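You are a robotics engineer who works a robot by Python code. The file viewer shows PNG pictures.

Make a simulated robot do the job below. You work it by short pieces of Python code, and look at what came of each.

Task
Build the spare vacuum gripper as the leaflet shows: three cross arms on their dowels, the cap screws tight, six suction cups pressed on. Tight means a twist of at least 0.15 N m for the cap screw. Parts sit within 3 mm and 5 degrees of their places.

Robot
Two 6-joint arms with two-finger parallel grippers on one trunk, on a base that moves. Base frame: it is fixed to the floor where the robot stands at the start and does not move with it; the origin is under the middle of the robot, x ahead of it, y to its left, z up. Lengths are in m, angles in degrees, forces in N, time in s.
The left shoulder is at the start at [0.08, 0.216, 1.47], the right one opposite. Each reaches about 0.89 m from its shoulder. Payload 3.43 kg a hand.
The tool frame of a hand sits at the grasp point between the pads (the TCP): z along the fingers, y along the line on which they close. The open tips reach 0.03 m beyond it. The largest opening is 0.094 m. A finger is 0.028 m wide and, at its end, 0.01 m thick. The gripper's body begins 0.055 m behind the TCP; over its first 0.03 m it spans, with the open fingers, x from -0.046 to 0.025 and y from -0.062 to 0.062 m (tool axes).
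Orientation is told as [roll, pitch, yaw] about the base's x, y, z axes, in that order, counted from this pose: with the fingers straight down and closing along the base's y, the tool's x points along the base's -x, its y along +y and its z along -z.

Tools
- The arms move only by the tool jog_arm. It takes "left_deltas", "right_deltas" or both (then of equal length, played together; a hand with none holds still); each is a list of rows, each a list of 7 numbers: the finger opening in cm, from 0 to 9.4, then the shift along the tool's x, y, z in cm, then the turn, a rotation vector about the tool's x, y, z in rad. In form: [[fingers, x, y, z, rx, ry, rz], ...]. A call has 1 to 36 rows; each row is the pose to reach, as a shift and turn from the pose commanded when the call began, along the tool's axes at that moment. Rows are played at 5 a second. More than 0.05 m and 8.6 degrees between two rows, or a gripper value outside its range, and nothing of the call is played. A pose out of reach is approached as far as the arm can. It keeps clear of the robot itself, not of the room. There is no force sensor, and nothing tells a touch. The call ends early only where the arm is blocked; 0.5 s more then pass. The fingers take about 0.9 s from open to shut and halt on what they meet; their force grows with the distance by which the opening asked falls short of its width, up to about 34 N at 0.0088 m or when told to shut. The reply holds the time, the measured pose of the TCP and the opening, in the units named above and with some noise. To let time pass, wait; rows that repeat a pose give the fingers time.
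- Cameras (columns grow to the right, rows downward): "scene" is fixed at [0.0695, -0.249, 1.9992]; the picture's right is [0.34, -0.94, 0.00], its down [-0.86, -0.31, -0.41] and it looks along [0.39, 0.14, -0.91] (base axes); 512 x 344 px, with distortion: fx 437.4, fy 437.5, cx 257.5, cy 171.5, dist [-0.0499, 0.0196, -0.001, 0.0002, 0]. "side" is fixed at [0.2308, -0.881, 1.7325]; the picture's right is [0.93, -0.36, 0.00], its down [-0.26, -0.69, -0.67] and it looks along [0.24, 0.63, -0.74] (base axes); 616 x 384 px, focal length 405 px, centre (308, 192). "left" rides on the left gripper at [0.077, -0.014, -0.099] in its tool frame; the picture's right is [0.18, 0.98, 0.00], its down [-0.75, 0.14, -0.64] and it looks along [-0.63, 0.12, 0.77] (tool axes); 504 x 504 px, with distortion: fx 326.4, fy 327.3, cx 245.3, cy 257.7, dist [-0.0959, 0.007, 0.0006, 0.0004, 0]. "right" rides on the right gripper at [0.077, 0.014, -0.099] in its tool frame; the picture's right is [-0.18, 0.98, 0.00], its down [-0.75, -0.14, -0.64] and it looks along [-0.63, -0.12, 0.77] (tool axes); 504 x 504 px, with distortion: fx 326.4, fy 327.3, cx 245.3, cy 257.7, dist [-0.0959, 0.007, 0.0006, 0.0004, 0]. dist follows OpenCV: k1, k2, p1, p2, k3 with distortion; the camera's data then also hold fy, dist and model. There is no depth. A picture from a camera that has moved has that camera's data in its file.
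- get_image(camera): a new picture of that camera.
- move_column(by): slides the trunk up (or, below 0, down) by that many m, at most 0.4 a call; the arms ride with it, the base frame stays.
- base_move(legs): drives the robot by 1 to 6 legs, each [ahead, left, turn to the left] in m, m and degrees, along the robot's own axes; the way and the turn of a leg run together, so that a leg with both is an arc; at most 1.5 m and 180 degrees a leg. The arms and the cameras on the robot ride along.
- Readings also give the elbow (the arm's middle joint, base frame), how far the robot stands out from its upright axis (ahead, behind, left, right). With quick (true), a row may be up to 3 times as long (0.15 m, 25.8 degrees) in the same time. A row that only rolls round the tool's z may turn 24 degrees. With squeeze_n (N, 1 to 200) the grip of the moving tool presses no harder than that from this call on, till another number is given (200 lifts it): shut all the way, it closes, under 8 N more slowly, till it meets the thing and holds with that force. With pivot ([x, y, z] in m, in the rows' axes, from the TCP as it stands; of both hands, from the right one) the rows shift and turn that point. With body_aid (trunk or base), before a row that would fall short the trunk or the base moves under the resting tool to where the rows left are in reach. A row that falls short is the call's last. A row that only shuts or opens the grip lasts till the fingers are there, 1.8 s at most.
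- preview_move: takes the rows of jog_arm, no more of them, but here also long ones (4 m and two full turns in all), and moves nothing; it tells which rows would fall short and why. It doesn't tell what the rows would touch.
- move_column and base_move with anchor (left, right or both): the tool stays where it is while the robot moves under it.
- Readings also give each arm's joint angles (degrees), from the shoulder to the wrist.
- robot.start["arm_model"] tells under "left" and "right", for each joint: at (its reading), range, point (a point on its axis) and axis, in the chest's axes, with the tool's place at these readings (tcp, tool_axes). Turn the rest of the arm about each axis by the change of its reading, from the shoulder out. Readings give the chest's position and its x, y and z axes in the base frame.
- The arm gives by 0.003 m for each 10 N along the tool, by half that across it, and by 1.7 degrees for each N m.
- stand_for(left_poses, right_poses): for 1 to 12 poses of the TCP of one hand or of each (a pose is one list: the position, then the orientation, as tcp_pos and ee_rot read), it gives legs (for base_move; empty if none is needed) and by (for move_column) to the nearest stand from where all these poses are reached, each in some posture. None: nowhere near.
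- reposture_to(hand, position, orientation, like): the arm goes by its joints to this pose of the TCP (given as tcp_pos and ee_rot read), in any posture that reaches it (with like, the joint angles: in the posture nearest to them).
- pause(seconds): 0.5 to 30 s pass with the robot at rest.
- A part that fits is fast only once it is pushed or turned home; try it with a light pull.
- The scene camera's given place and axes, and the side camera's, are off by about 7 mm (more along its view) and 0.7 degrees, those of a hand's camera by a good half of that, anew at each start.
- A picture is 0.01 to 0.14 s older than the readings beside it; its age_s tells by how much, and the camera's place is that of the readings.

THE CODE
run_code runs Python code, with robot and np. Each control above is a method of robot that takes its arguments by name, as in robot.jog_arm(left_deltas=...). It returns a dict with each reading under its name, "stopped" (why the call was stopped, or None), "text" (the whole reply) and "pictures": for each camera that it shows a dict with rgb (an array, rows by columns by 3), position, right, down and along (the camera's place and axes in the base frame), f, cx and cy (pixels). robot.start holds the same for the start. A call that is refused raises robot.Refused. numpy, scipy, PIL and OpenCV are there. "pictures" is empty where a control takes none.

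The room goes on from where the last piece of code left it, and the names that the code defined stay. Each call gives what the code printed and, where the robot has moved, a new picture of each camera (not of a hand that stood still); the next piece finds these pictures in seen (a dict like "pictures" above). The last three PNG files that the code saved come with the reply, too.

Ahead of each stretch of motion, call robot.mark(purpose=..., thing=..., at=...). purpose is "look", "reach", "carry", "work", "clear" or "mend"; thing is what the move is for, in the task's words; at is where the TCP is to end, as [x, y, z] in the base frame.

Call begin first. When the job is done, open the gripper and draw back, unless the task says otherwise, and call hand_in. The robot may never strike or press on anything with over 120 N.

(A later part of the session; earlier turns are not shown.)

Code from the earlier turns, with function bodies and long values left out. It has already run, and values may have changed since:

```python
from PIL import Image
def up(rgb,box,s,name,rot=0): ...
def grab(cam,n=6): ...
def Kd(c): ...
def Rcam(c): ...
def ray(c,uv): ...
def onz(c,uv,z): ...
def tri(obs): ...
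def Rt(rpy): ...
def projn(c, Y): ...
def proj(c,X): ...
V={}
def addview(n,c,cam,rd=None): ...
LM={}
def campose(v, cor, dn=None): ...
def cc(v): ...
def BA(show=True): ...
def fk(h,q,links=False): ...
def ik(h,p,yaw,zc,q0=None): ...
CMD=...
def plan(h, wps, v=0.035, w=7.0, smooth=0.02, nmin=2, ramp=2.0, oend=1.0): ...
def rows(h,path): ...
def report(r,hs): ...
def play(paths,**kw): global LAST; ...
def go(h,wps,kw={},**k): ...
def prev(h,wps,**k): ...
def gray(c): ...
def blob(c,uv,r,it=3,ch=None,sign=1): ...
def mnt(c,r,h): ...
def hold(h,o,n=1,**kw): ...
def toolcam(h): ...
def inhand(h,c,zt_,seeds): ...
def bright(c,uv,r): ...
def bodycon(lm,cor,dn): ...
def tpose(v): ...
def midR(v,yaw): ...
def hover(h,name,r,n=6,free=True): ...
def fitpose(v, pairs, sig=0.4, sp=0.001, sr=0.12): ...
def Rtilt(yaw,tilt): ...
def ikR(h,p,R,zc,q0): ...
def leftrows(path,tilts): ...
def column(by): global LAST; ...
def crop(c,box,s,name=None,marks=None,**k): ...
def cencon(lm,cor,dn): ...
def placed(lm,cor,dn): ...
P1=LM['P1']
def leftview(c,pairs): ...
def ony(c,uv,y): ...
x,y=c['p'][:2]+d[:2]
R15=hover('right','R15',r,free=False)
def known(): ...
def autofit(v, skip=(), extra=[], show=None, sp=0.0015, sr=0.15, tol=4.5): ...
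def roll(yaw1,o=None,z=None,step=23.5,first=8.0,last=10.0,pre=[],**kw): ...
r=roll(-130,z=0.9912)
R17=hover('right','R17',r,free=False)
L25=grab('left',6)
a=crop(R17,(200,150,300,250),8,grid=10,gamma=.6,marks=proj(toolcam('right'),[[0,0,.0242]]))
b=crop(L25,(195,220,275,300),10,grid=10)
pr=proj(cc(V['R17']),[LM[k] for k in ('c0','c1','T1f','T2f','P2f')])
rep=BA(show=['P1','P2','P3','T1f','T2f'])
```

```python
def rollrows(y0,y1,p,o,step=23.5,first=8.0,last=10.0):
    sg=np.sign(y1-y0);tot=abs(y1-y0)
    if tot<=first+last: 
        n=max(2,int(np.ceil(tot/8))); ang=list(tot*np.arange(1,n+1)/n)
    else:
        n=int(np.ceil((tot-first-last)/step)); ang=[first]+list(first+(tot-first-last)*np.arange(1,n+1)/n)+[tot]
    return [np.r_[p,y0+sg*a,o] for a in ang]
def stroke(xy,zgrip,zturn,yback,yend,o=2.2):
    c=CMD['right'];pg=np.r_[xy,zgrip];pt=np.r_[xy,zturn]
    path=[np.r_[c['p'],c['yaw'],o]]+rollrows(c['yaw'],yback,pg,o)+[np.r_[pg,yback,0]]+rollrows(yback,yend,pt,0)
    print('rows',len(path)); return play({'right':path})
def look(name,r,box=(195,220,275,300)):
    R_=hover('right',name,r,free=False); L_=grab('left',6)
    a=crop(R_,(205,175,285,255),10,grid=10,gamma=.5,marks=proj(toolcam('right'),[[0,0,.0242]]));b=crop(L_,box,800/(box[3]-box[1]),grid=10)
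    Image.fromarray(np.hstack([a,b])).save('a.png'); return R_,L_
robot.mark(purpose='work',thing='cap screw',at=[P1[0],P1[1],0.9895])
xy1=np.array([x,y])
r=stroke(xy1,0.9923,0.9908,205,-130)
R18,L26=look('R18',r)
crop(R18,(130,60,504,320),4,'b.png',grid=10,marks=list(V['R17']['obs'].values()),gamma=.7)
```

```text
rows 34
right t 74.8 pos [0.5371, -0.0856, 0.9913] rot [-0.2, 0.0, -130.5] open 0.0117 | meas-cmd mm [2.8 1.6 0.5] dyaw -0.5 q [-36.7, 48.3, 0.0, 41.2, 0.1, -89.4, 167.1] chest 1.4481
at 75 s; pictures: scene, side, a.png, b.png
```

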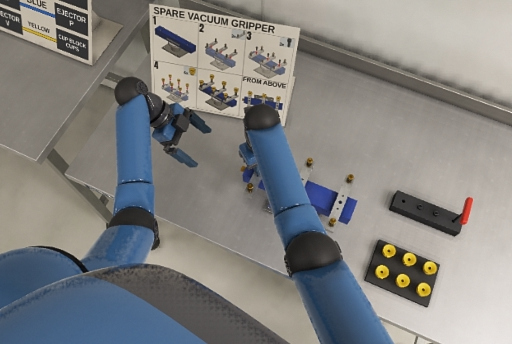

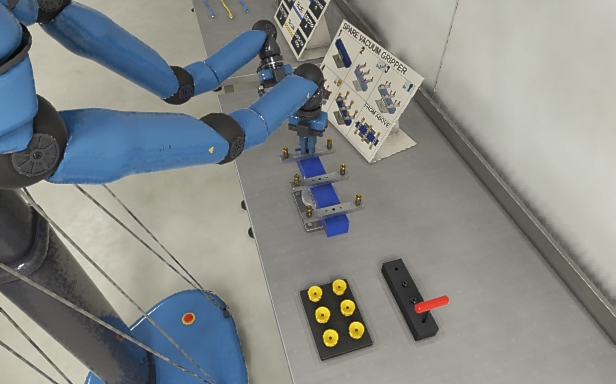

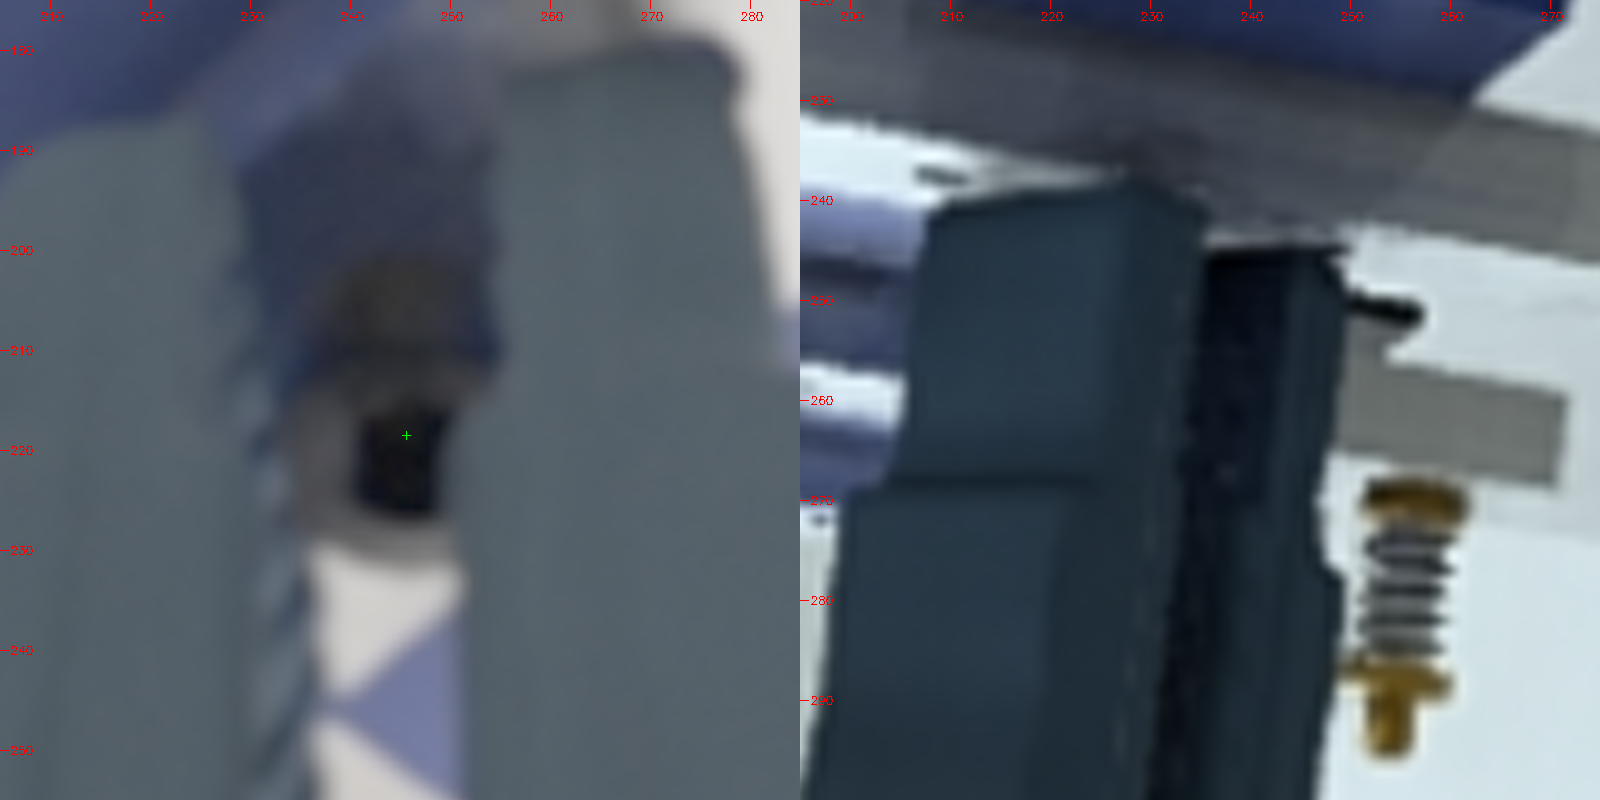

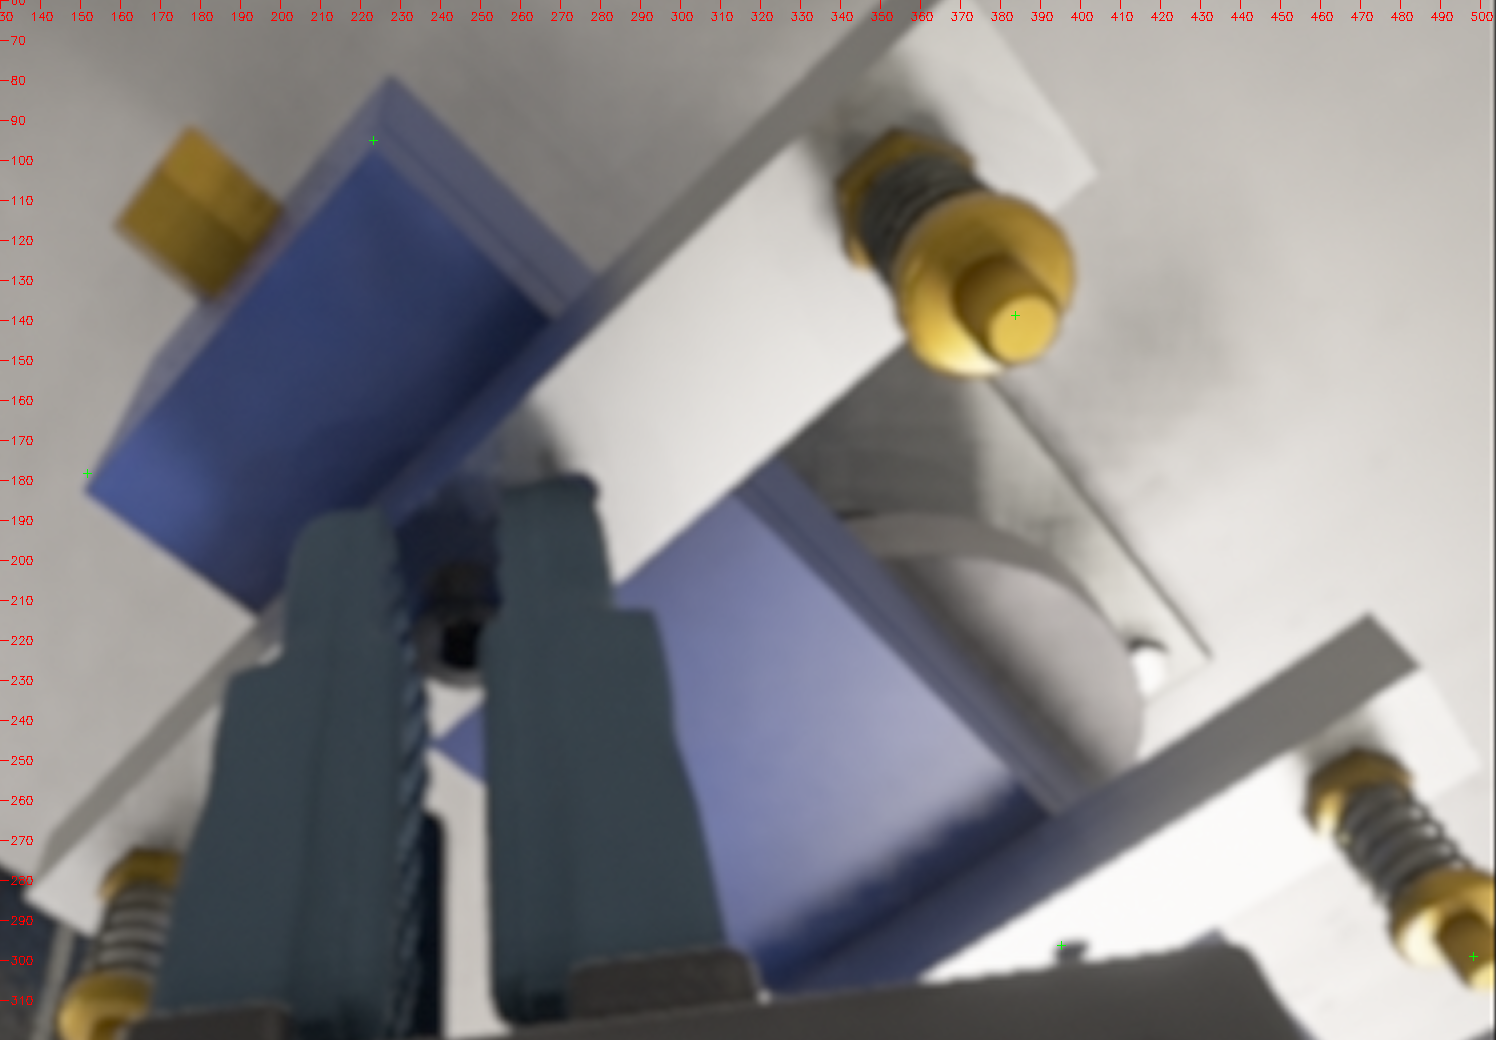

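```python
def headz(v,uv,P,edge=0.0):
    c=cc(v);d=ray(c,uv);p_,R_=tpose(v);u=-R_[:,0]  # forward, away from the camera
    Q=P+u*edge; s_=((Q-c['position'])@u)/(d@u); X=c['position']+d*s_; return X[2]-P[2],(X-Q)@R_[:,1]
fitpose(V['R18'],[(LM['c0'],(151.3,182.3)),(LM['c1'],(222.8,97.5)),(LM['T1f'],(385.8,142)),(LM['T2f'],(501.8,302.5))],sp=0.0015,sr=.15); print(tpose(V['R18'])[0])
fitpose(V['R17'],[(LM['c0'],(151.8,178.3)),(LM['c1'],(223.3,95)),(LM['T1f'],(383.8,138.7)),(LM['T2f'],(498.2,299))],sp=0.0015,sr=.15); print(tpose(V['R17'])[0])
fitpose(V['R15'],[(LM['c0'],(168.3,223.7)),(LM['c1'],(170.8,124.5)),(LM['T1f'],(280.5,77.2)),(LM['P1f'],(252.2,169))]+[(LM[k],V['R15']['obs'][k]) for k in ('P2','P2n','P2f')],sp=0.0015,sr=.15); print(tpose(V['R15'])[0])
def faredge(c,col=245.5,lo=222,hi=240):
    g=gray(c)[:,int(col)-1:int(col)+3].mean(1); dg=np.diff(g)[lo:hi]; i=np.argmax(dg); w=np.clip(dg[i-2:i+3],0,None); return lo+i+.5+(w@np.arange(-2,3))/w.sum()
for n in ('R15','R17','R18'):
    e_=faredge(V[n]['c']); print(n,e_,np.array(headz(V[n],(246.5,e_),LM['P1'],0.0065))*1000)
```

```text
fit dn [-0.42 -0.48 -0.9 ] [-0.12  0.06  0.21] res px [ 0.   0.5  0.3 -0.2 -0.3 -0.1  0.1  0. ]
[ 0.5367 -0.0861  0.9904]
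fit dn [-0.33  0.12 -0.72] [-0.05  0.11  0.1 ] res px [-0.   1.   0.3 -0.3 -0.2 -0.2 -0.1  0.1]
[ 0.5364 -0.0865  0.9928]
fit dn [ 0.04 -0.13  0.65] [ 0.2  -0.02  0.01] res px [-0.2 -0.4 -0.3  0.8  0.3 -0.  -0.  -0.1  0.1 -0.1  0.1 -0.1 -0.1  0.1]
[ 0.5363 -0.0868  0.9946]
R15 229.45033997085963 [11.9116 -0.8718]
R17 229.44117036011082 [ 9.8038 -0.8731]
R18 232.2836716042801 [ 9.0193 -1.0582]
at 75 s; pictures: none, as the robot has not moved
```

```python
c=CMD['right']; xy1=xy1+np.array([-0.0003,-0.0003]); pg=np.r_[xy1,0.9912]
r=play({'right':[np.r_[c['p'],c['yaw'],2.2]]+rollrows(c['yaw'],88,pg,2.2)})
R19,L27=look('R19',r,box=(210,228,250,268))
```

```text
right t 78.7 pos [0.5372, -0.087, 0.9918] rot [0.0, 0.0, 87.8] open 0.0217 | meas-cmd mm [3.2 0.5 0.6] dyaw -0.2 q [-36.7, 48.2, 0.0, 41.3, 0.1, -89.7, -51.2] chest 1.4481
at 79 s; pictures: scene, right, side, a.png
```

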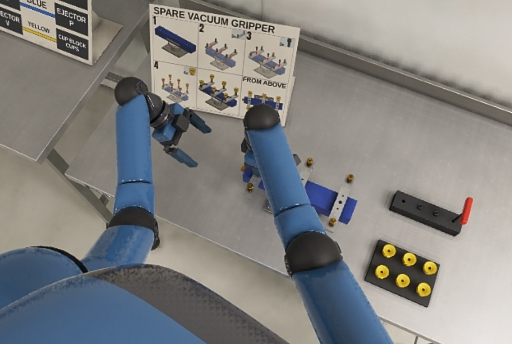

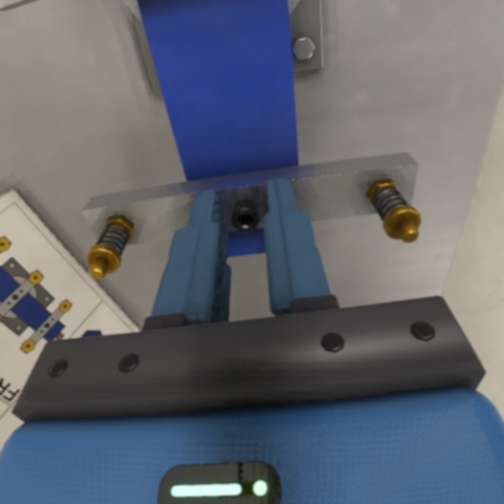

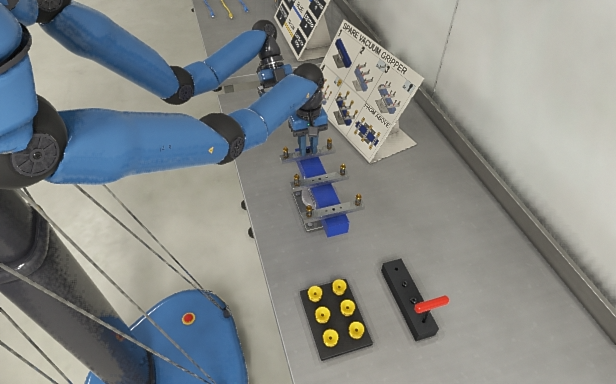

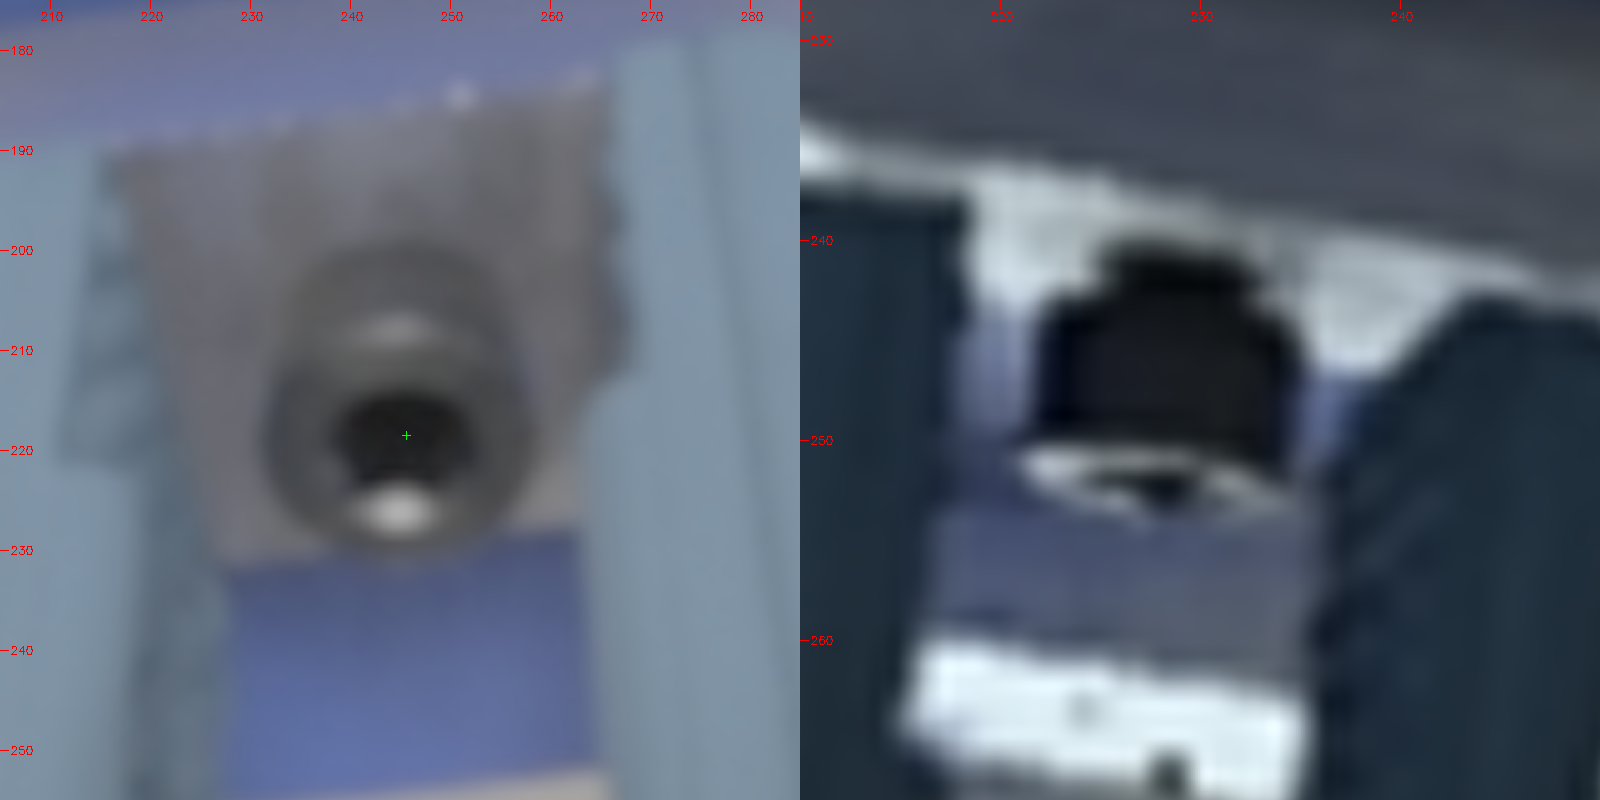

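```python
c=CMD['right']; xy1=xy1+np.array([-0.0003,0.0]); pg=np.r_[xy1,0.9912]; pt=np.r_[xy1,0.9900]
r=play({'right':rollrows(88,205,pg,2.2)+[np.r_[pg,205,0]]+rollrows(205,-130,pt,0)})
R20=hover('right','R20',r,3,free=False)
r=stroke(xy1,0.9902,0.9890,205,-130)
R21,L28=look('R21',r)
print(faredge(R20),faredge(R21))
crop(R21,(130,60,504,320),4,'b.png',grid=10,marks=list(V['R17']['obs'].values()),gamma=.7)
```

```text
right t 84.5 pos [0.535, -0.0876, 0.9897] rot [0.1, 0.1, -130.2] open 0.012 | meas-cmd mm [ 1.3 -0.1 -0.3] dyaw -0.2 q [-36.7, 47.7, 0.0, 42.3, 0.0, -89.8, 166.9] chest 1.4484
rows 34
right t 93.1 pos [0.5358, -0.0869, 0.9878] rot [0.0, 0.1, -130.6] open 0.0115 | meas-cmd mm [ 2.1  0.6 -1.2] dyaw -0.6 q [-36.7, 47.9, 0.0, 41.8, 0.0, -89.5, 167.3] chest 1.4484
229.65693659761456 229.6696766924994
at 93 s; pictures: scene, right, side, a.png, b.png
```

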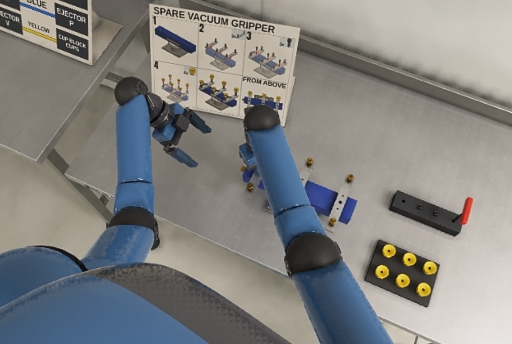

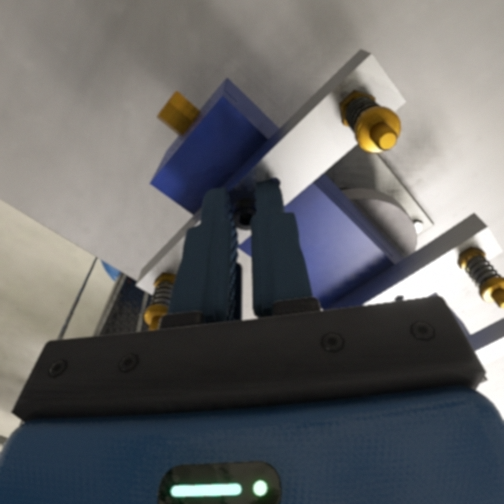

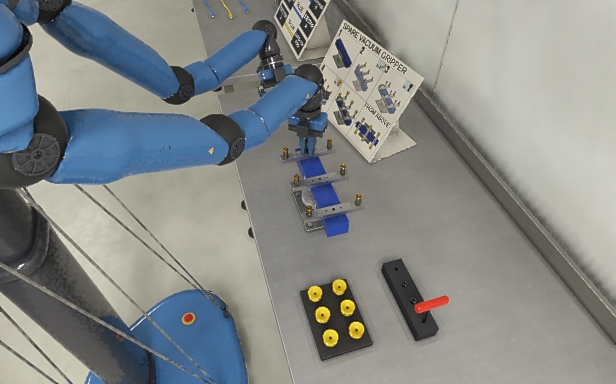

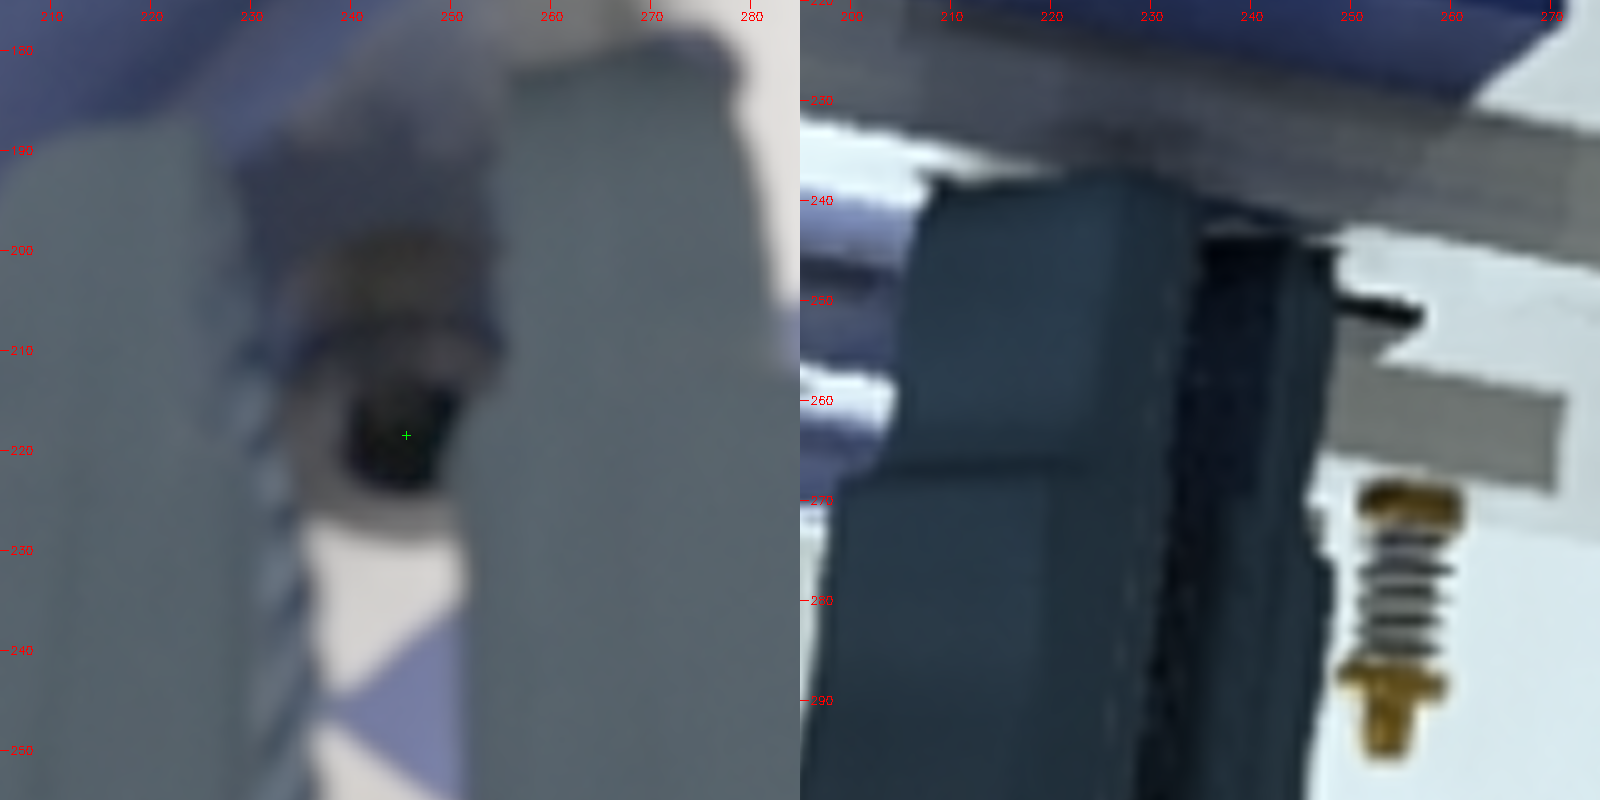

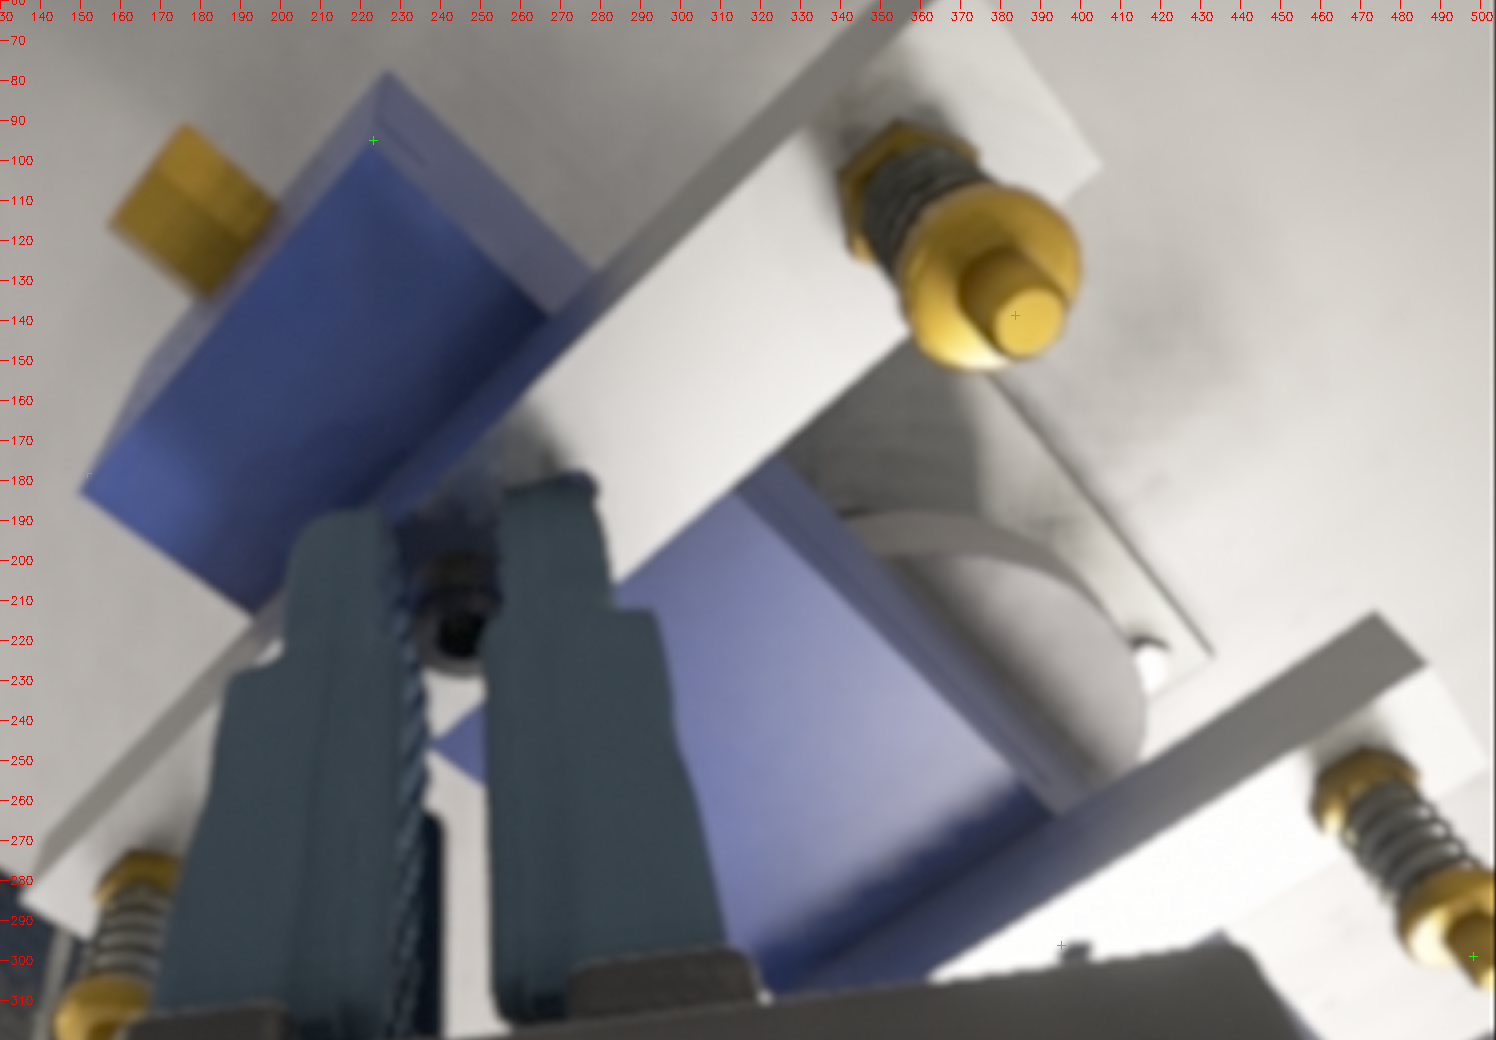

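```python
c=CMD['right']; s=LM['s2']; e=np.array([0.0002,0.0012,0])
robot.mark(purpose='clear',thing='cap screw',at=[P1[0],P1[1],1.015])
r=hold('right',2.6)
robot.mark(purpose='reach',thing='cap screw',at=[s[0],s[1],0.906])
w=[(c['p'][0],c['p'][1]-0.002,1.015,-118,2.6),(0.535,-0.36,1.018,-35,2.6),(0.60,-0.49,0.985,20,2.6),(s[0]-e[0],s[1]-e[1],0.95,34,2.6),(s[0]-e[0],s[1]-e[1],0.925,36,2.6)]
p=plan('right',w,v=0.04,w=8.2,smooth=0.012); pv=robot.preview_move(right_deltas=rows('right',p)); print(len(p),pv['text'])
if 'short' not in pv['text']:
    r=play({'right':p}); R22=hover('right','R22',r); L29=grab('left',8)
    pr=proj(cc(V['R22']),[LM[k] for k in ['s2','s3']]);print(pr)
    a=crop(R22,(190,140,310,240),8,grid=10,marks=pr,gamma=0.6);b=crop(L29,(210,228,250,268),20,grid=10)
    Image.fromarray(np.hstack([a,b])).save('a.png')
```

```text
right t 93.8 pos [0.534, -0.0874, 0.9901] rot [0.0, 0.0, -130.3] open 0.0259 | meas-cmd mm [0.3 0.1 1.1] dyaw -0.3 q [-36.7, 47.9, 0.0, 41.7, 0.0, -89.5, 166.8] chest 1.449
23 every row is in reach
right t 98.9 pos [0.616, -0.5197, 0.9239] rot [0.3, 0.1, 35.6] open 0.0259 | meas-cmd mm [ 0.1  0.1 -1.1] dyaw -0.4 q [6.7, 40.5, 0.0, 43.7, 0.1, -84.4, -42.4] chest 1.449
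[[247.3892 199.5424]
 [163.0847 158.3594]]
at 99 s; pictures: scene, right, side, a.png
```

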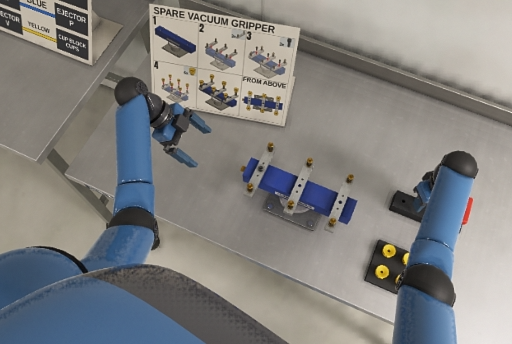

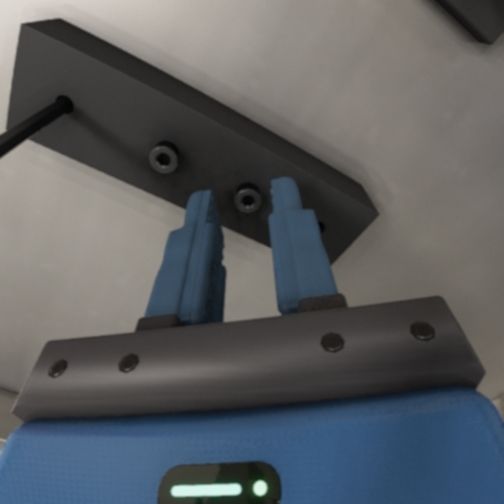

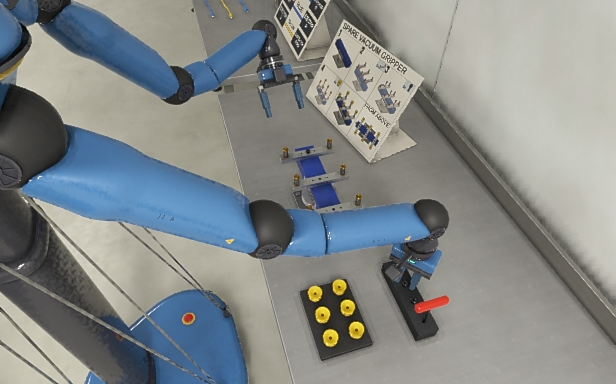

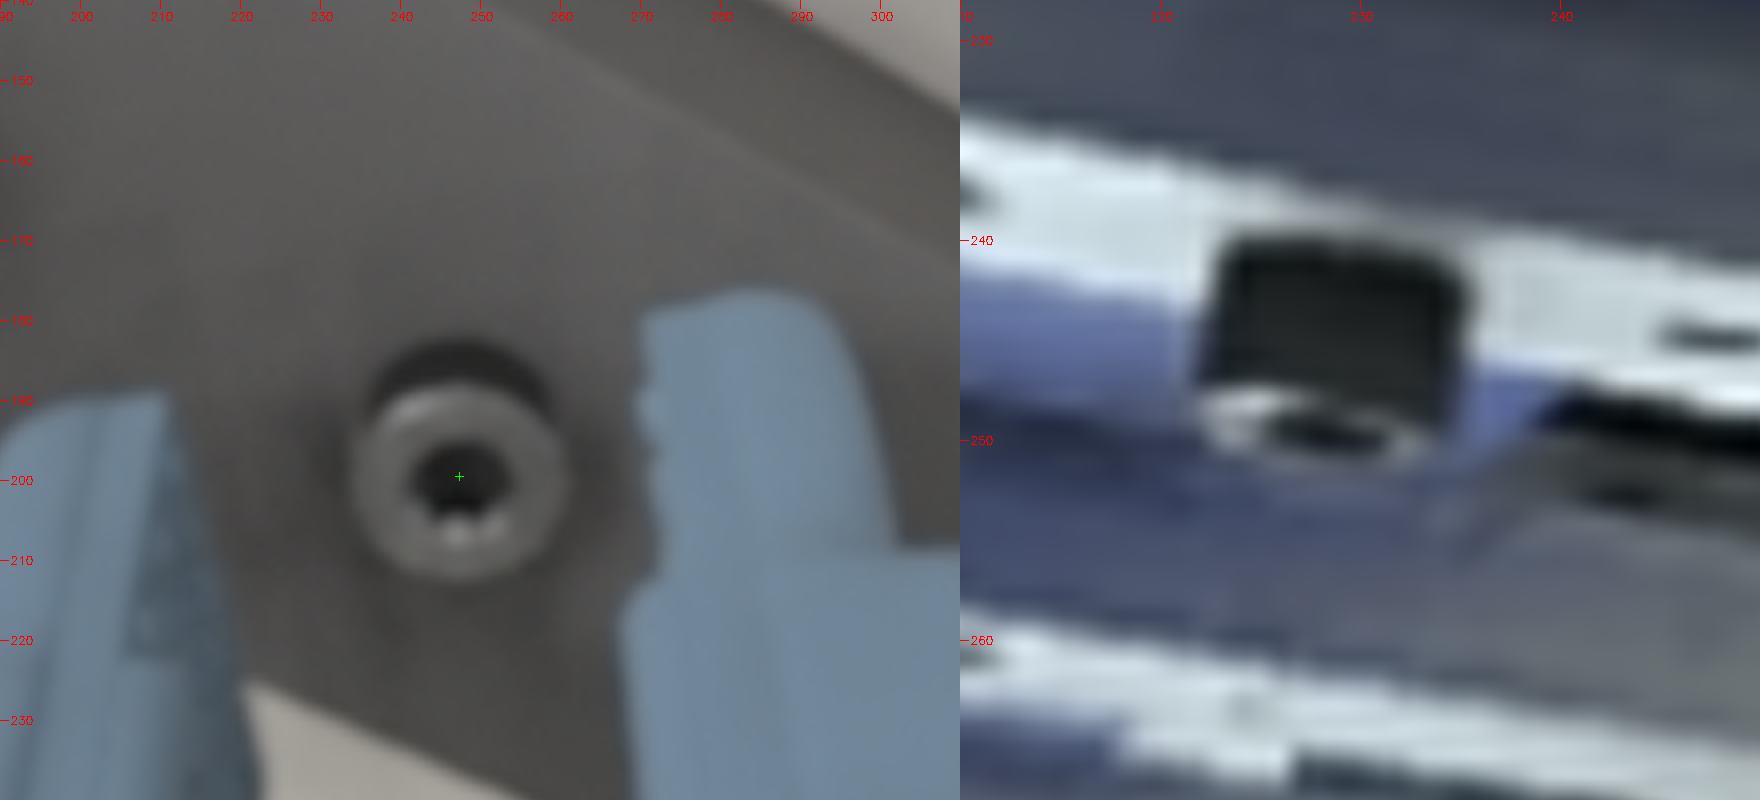

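```python
def pick_screw(view,uv,others,yaw,name):
    v=V[view]; s=LM[name]
    p_,R_=fitpose(v,[(s,uv)]+others,sp=0.0007,sr=.1); e=p_-CMD['right']['p']; print('e',e*1000)
    t=s-e; zg=s[2]-0.0058+0.03-e[2]
    r=go('right',[(t[0],t[1],zg+0.008,yaw,2.4),(t[0],t[1],zg,yaw,2.4)],v=0.012,smooth=0.003)
    A=grab('right',3); r=hold('right',0.0); B=grab('right',4)
    mk=proj(toolcam('right'),[[0,0,.0242]])
    Image.fromarray(np.hstack([crop(c_,(205,175,285,255),9,grid=10,gamma=.6,marks=mk) for c_ in (A,B)])).save('b.png')
    return r
V['R22']['obs']={'s2':(247.5,200.2),'s3':(163.6,158.3)}
r=pick_screw('R22',(247.5,200.2),[(LM['s3'],(163.6,158.3))],36,'s2')
if 0.0105<r['right_opening']<0.0135:
    c=CMD['right'];x0,y0=c['p'][:2]; P2=LM['P2']; e=np.array([0.0018,0.0004,0])
    robot.mark(purpose='carry',thing='cap screw',at=[P2[0],P2[1],0.994])
    w=[(x0,y0,0.955,36,0),(0.60,-0.47,1.0,70,0),(0.548,-0.37,1.026,125,0),(0.535,-0.25,1.027,178,0),(P2[0]-e[0],P2[1]-e[1],1.02,197,0)]
    p=plan('right',w,v=0.04,w=8.2,smooth=0.012); pv=robot.preview_move(right_deltas=rows('right',p)); print(len(p),pv['text'])
    if 'short' not in pv['text']:
        r=play({'right':p}); R23=hover('right','R23',r); L30=grab('left',6)
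        p_,R_=autofit(V['R23'],skip=('P2','P1'))
        pr=proj(cc(V['R23']),[LM['P2'],LM['T2f']]+[p_+R_@[0,0,.052]]);print(pr)
        a=crop(R23,(190,40,320,240),4.5,grid=10,marks=pr,gamma=0.7);b=crop(L30,(180,235,260,310),12,grid=10)
        Image.fromarray(np.hstack([a,b])).save('a.png')
```

```text
fit dn [-0.07 -0.17 -0.04] [-0.02  0.    0.03] res px [ 0.2 -0.4 -0.2  0.3]
e [-0.0285 -0.1348 -0.5854]
right t 100.1 pos [0.6163, -0.5196, 0.906] rot [0.2, 0.1, 35.6] open 0.0248 | meas-cmd mm [ 0.1 -1.2 -0.5] dyaw -0.4 q [6.5, 42.3, 0.0, 37.1, 0.0, -79.5, -42.2] chest 1.449
right t 100.9 pos [0.6167, -0.5169, 0.9067] rot [0.1, 0.1, 35.8] open 0.0119 | meas-cmd mm [0.5 1.5 0.2] dyaw -0.2 q [6.5, 41.9, 0.0, 37.8, 0.0, -79.8, -42.2] chest 1.4496
23 every row is in reach
right t 106.0 pos [0.5275, -0.1965, 1.0192] rot [-0.1, -0.2, -163.5] open 0.0119 | meas-cmd mm [ 1.   0.2 -0.8] dyaw -0.5 q [-28.0, 33.7, 0.0, 73.0, 0.1, -106.8, -168.6] chest 1.4496
['P1f', 'P1n', 'P2f', 'P3', 'P3f', 'P3n']
fit dn [ 0.58  0.64 -0.74] [-0.04  0.03 -0.1 ] res px [ 0.1 -0.3 -0.   0.1 -0.1  0.1  0.   0.  -0.1 -0.1  0.1  0.2]
pose [ 0.5276 -0.196   1.0189] -cmd [ 1.08  0.73 -1.14] [  -0.02   -0.14 -163.35]
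[[246.4283 179.7509]
 [277.7726  60.9719]
 [245.6577 189.4475]]
at 106 s; pictures: scene, right, side, b.png, a.png
```

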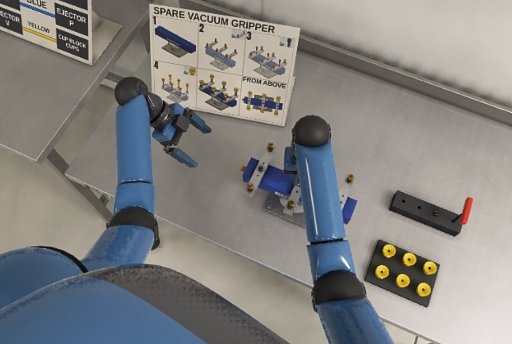

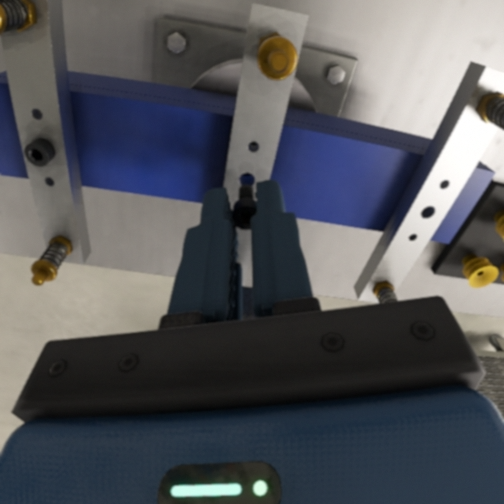

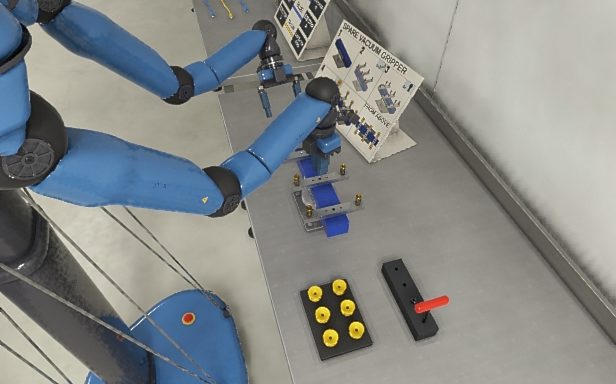

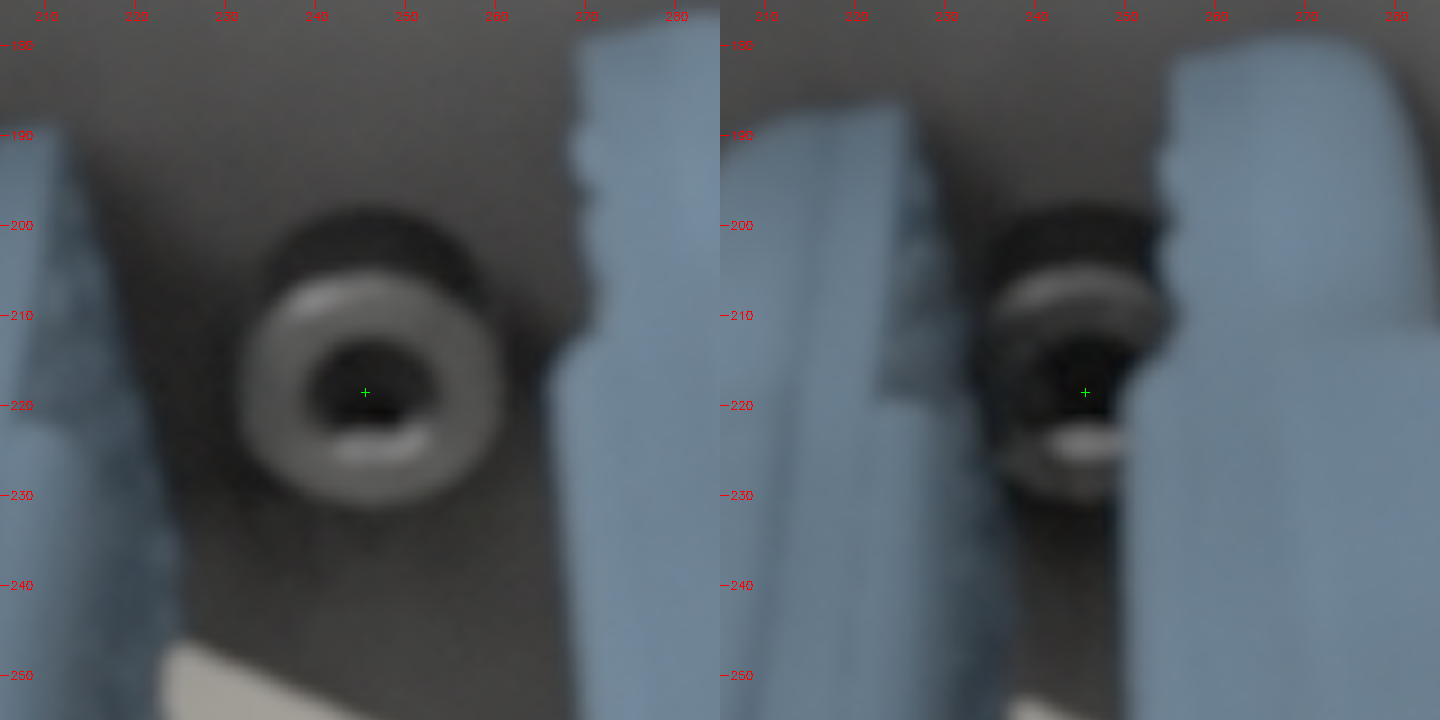

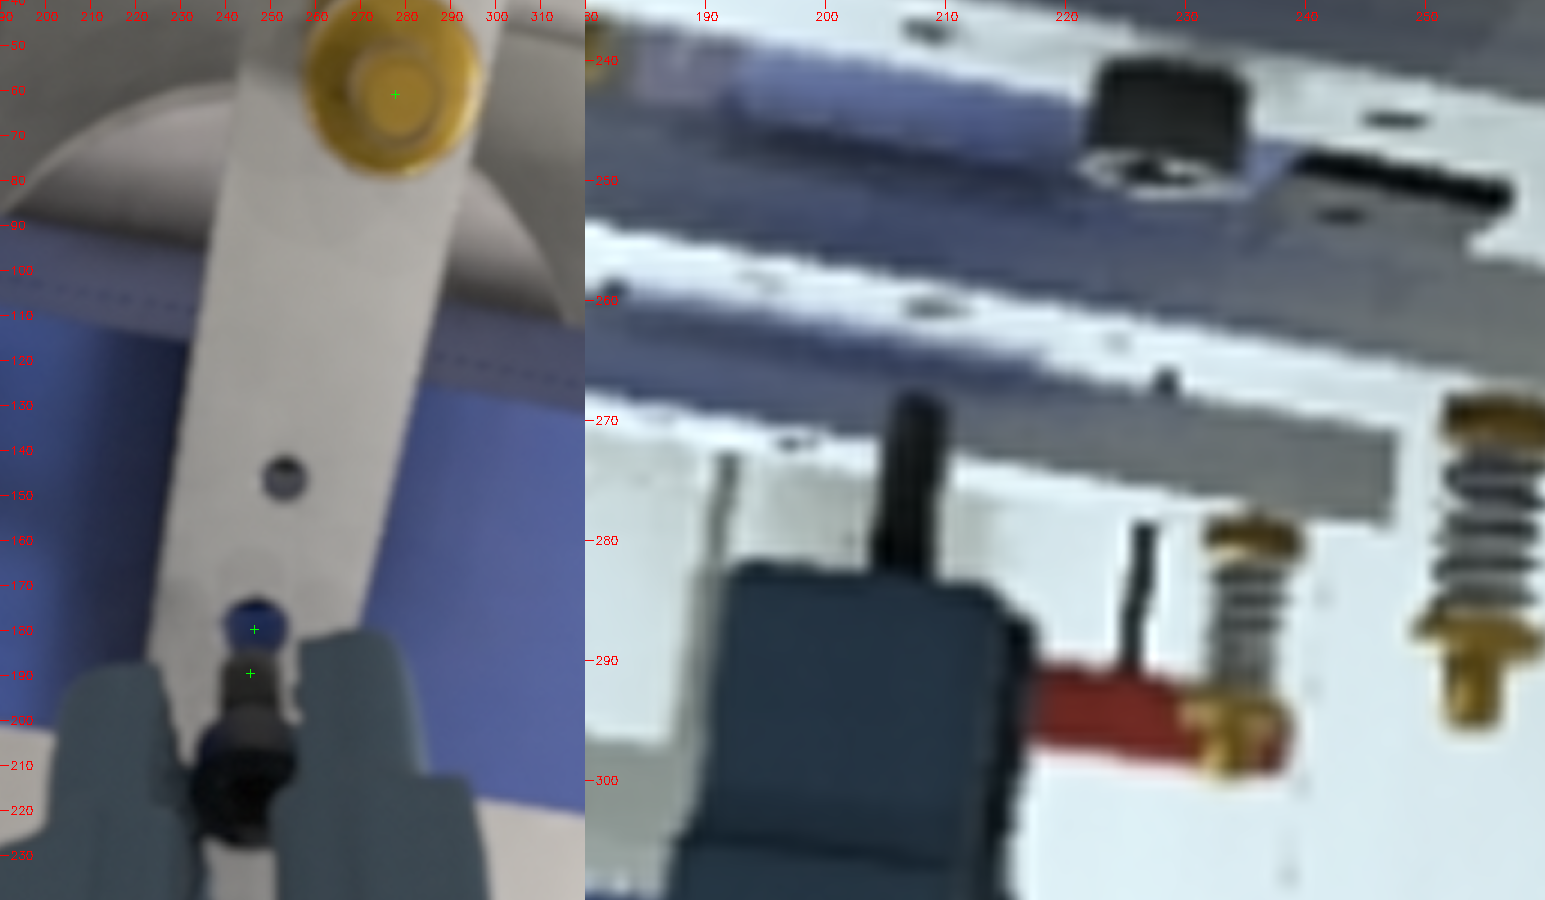

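```python
c=CMD['right'];d=LM['P2']-p_;xy2=c['p'][:2]+d[:2]; print(xy2)
r=play({'right':[np.r_[xy2,z,197,0] for z in (1.017,1.012,1.007,1.002,0.998,0.9945,0.9925)]})
R24=hover('right','R24',r,3,free=False); p24,_=autofit(V['R24'],skip=('P2','P1','P2n'))
if p24[2]<0.9965:
    robot.mark(purpose='work',thing='cap screw',at=[P2[0],P2[1],0.9895])
    r=roll(-139,z=0.9925)
    R25,L31=look('R25',r,box=(180,240,240,300)); print(faredge(R24),faredge(R25))
```

```text
[ 0.5272 -0.197 ]
right t 107.8 pos [0.5287, -0.1967, 0.9944] rot [-0.1, -0.2, -163.2] open 0.0119 | meas-cmd mm [1.5 0.3 1.9] dyaw -0.2 q [-27.9, 33.2, 0.0, 69.3, 0.1, -102.6, -169.1] chest 1.4491
['P1n', 'P3', 'P3f', 'P3n']
fit dn [-0.31 -0.05 -0.58] [0.05 0.03 0.12] res px [ 0.   0.1  0.  -0.  -0.2 -0.2  0.2  0.1]
pose [ 0.5284 -0.1967  0.9938] -cmd [1.16 0.27 1.32] [  -0.16   -0.21 -163.08]
right t 111.4 pos [0.5293, -0.1966, 0.9926] rot [-0.1, -0.1, -139.5] open 0.0118 | meas-cmd mm [2.1 0.4 0.1] dyaw -0.5 q [-27.9, 33.2, 0.0, 69.1, 0.0, -102.5, 167.3] chest 1.4491
228.89456614857423 228.77381736724206
at 111 s; pictures: scene, right, side, a.png
```

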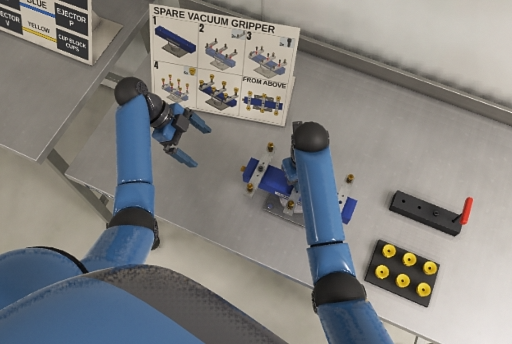

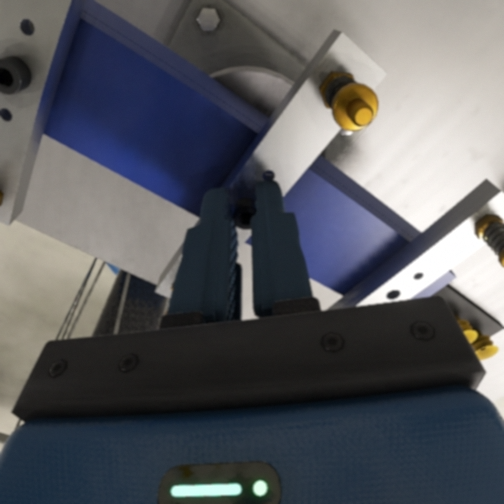

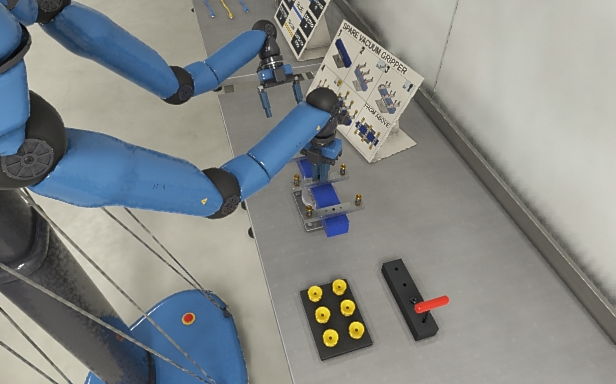

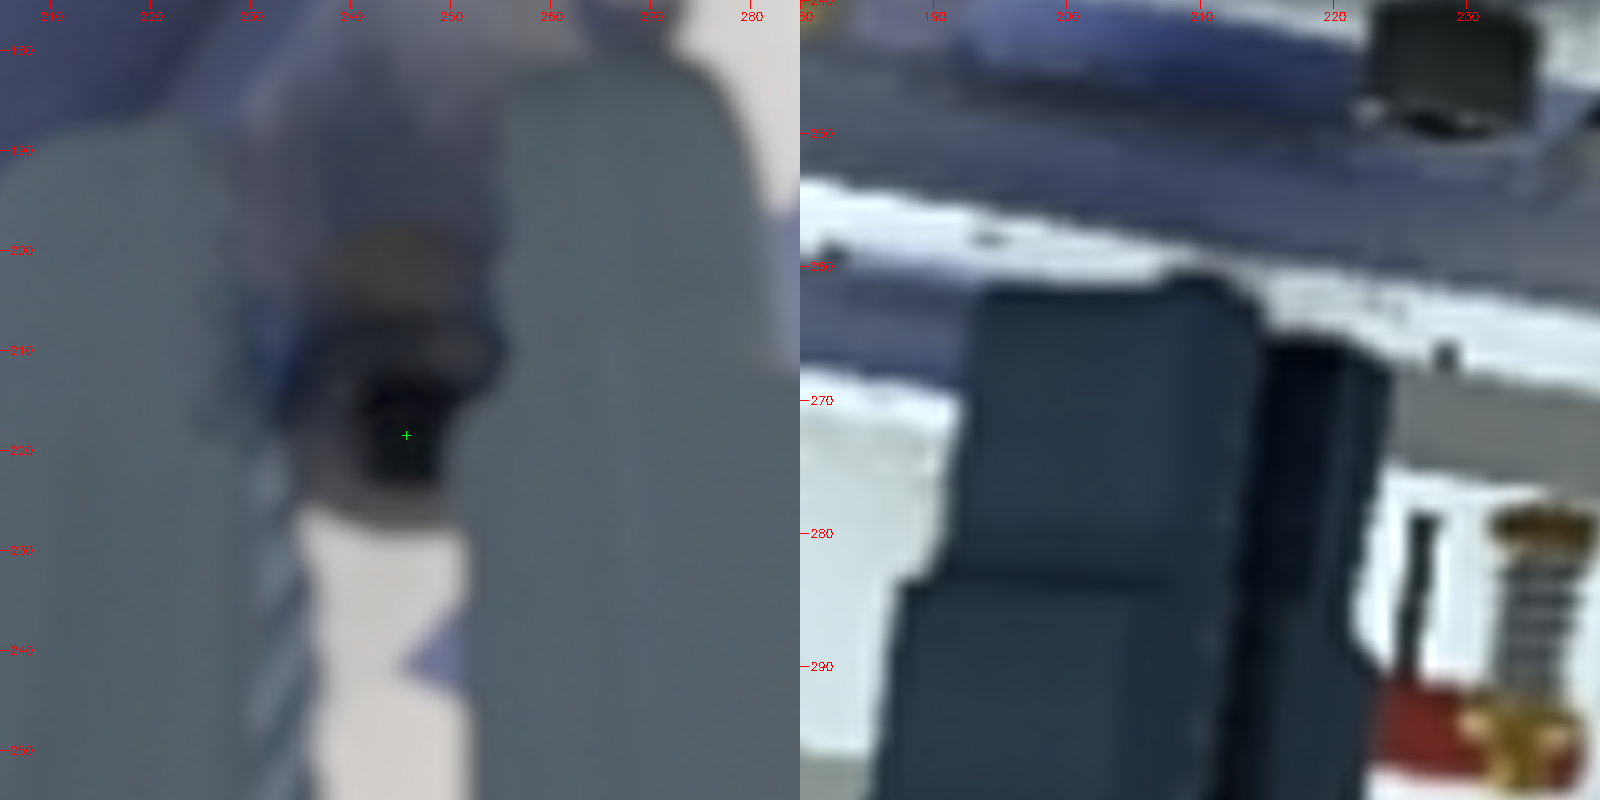

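```python
xy2=xy2+np.array([-0.0004,0.0])
for k,(zg_,zt2) in enumerate([(0.9929,0.9917),(0.9917,0.9905),(0.9905,0.9893)]):
    r=stroke(xy2,zg_,zt2,197,-139)
    Rk=grab('right',3); print(faredge(Rk))
    if r['stopped'] or not 0.0105<r['right_opening']<0.0135: break
R26,L32=look('R26',r,box=(180,240,240,300))
```

```text
rows 34
right t 120.2 pos [0.5277, -0.1967, 0.9908] rot [-0.2, -0.1, -139.1] open 0.0115 | meas-cmd mm [ 0.9  0.3 -0.9] dyaw -0.1 q [-27.9, 33.0, 0.0, 69.1, 0.2, -102.3, 166.9] chest 1.4492
228.85246058594498
rows 34
right t 128.7 pos [0.5278, -0.1965, 0.9905] rot [0.0, 0.0, -139.2] open 0.0114 | meas-cmd mm [1.  0.5 0. ] dyaw -0.2 q [-27.9, 33.0, 0.0, 69.2, 0.0, -102.1, 167.0] chest 1.4492
228.37285812200136
rows 34
right t 137.2 pos [0.5287, -0.1971, 0.989] rot [0.0, 0.1, -139.2] open 0.0122 | meas-cmd mm [ 1.9 -0.1 -0.3] dyaw -0.2 q [-27.9, 33.1, 0.0, 68.8, 0.0, -101.7, 167.0] chest 1.4492
229.68771212855856
at 137 s; pictures: scene, right, side, a.png
```

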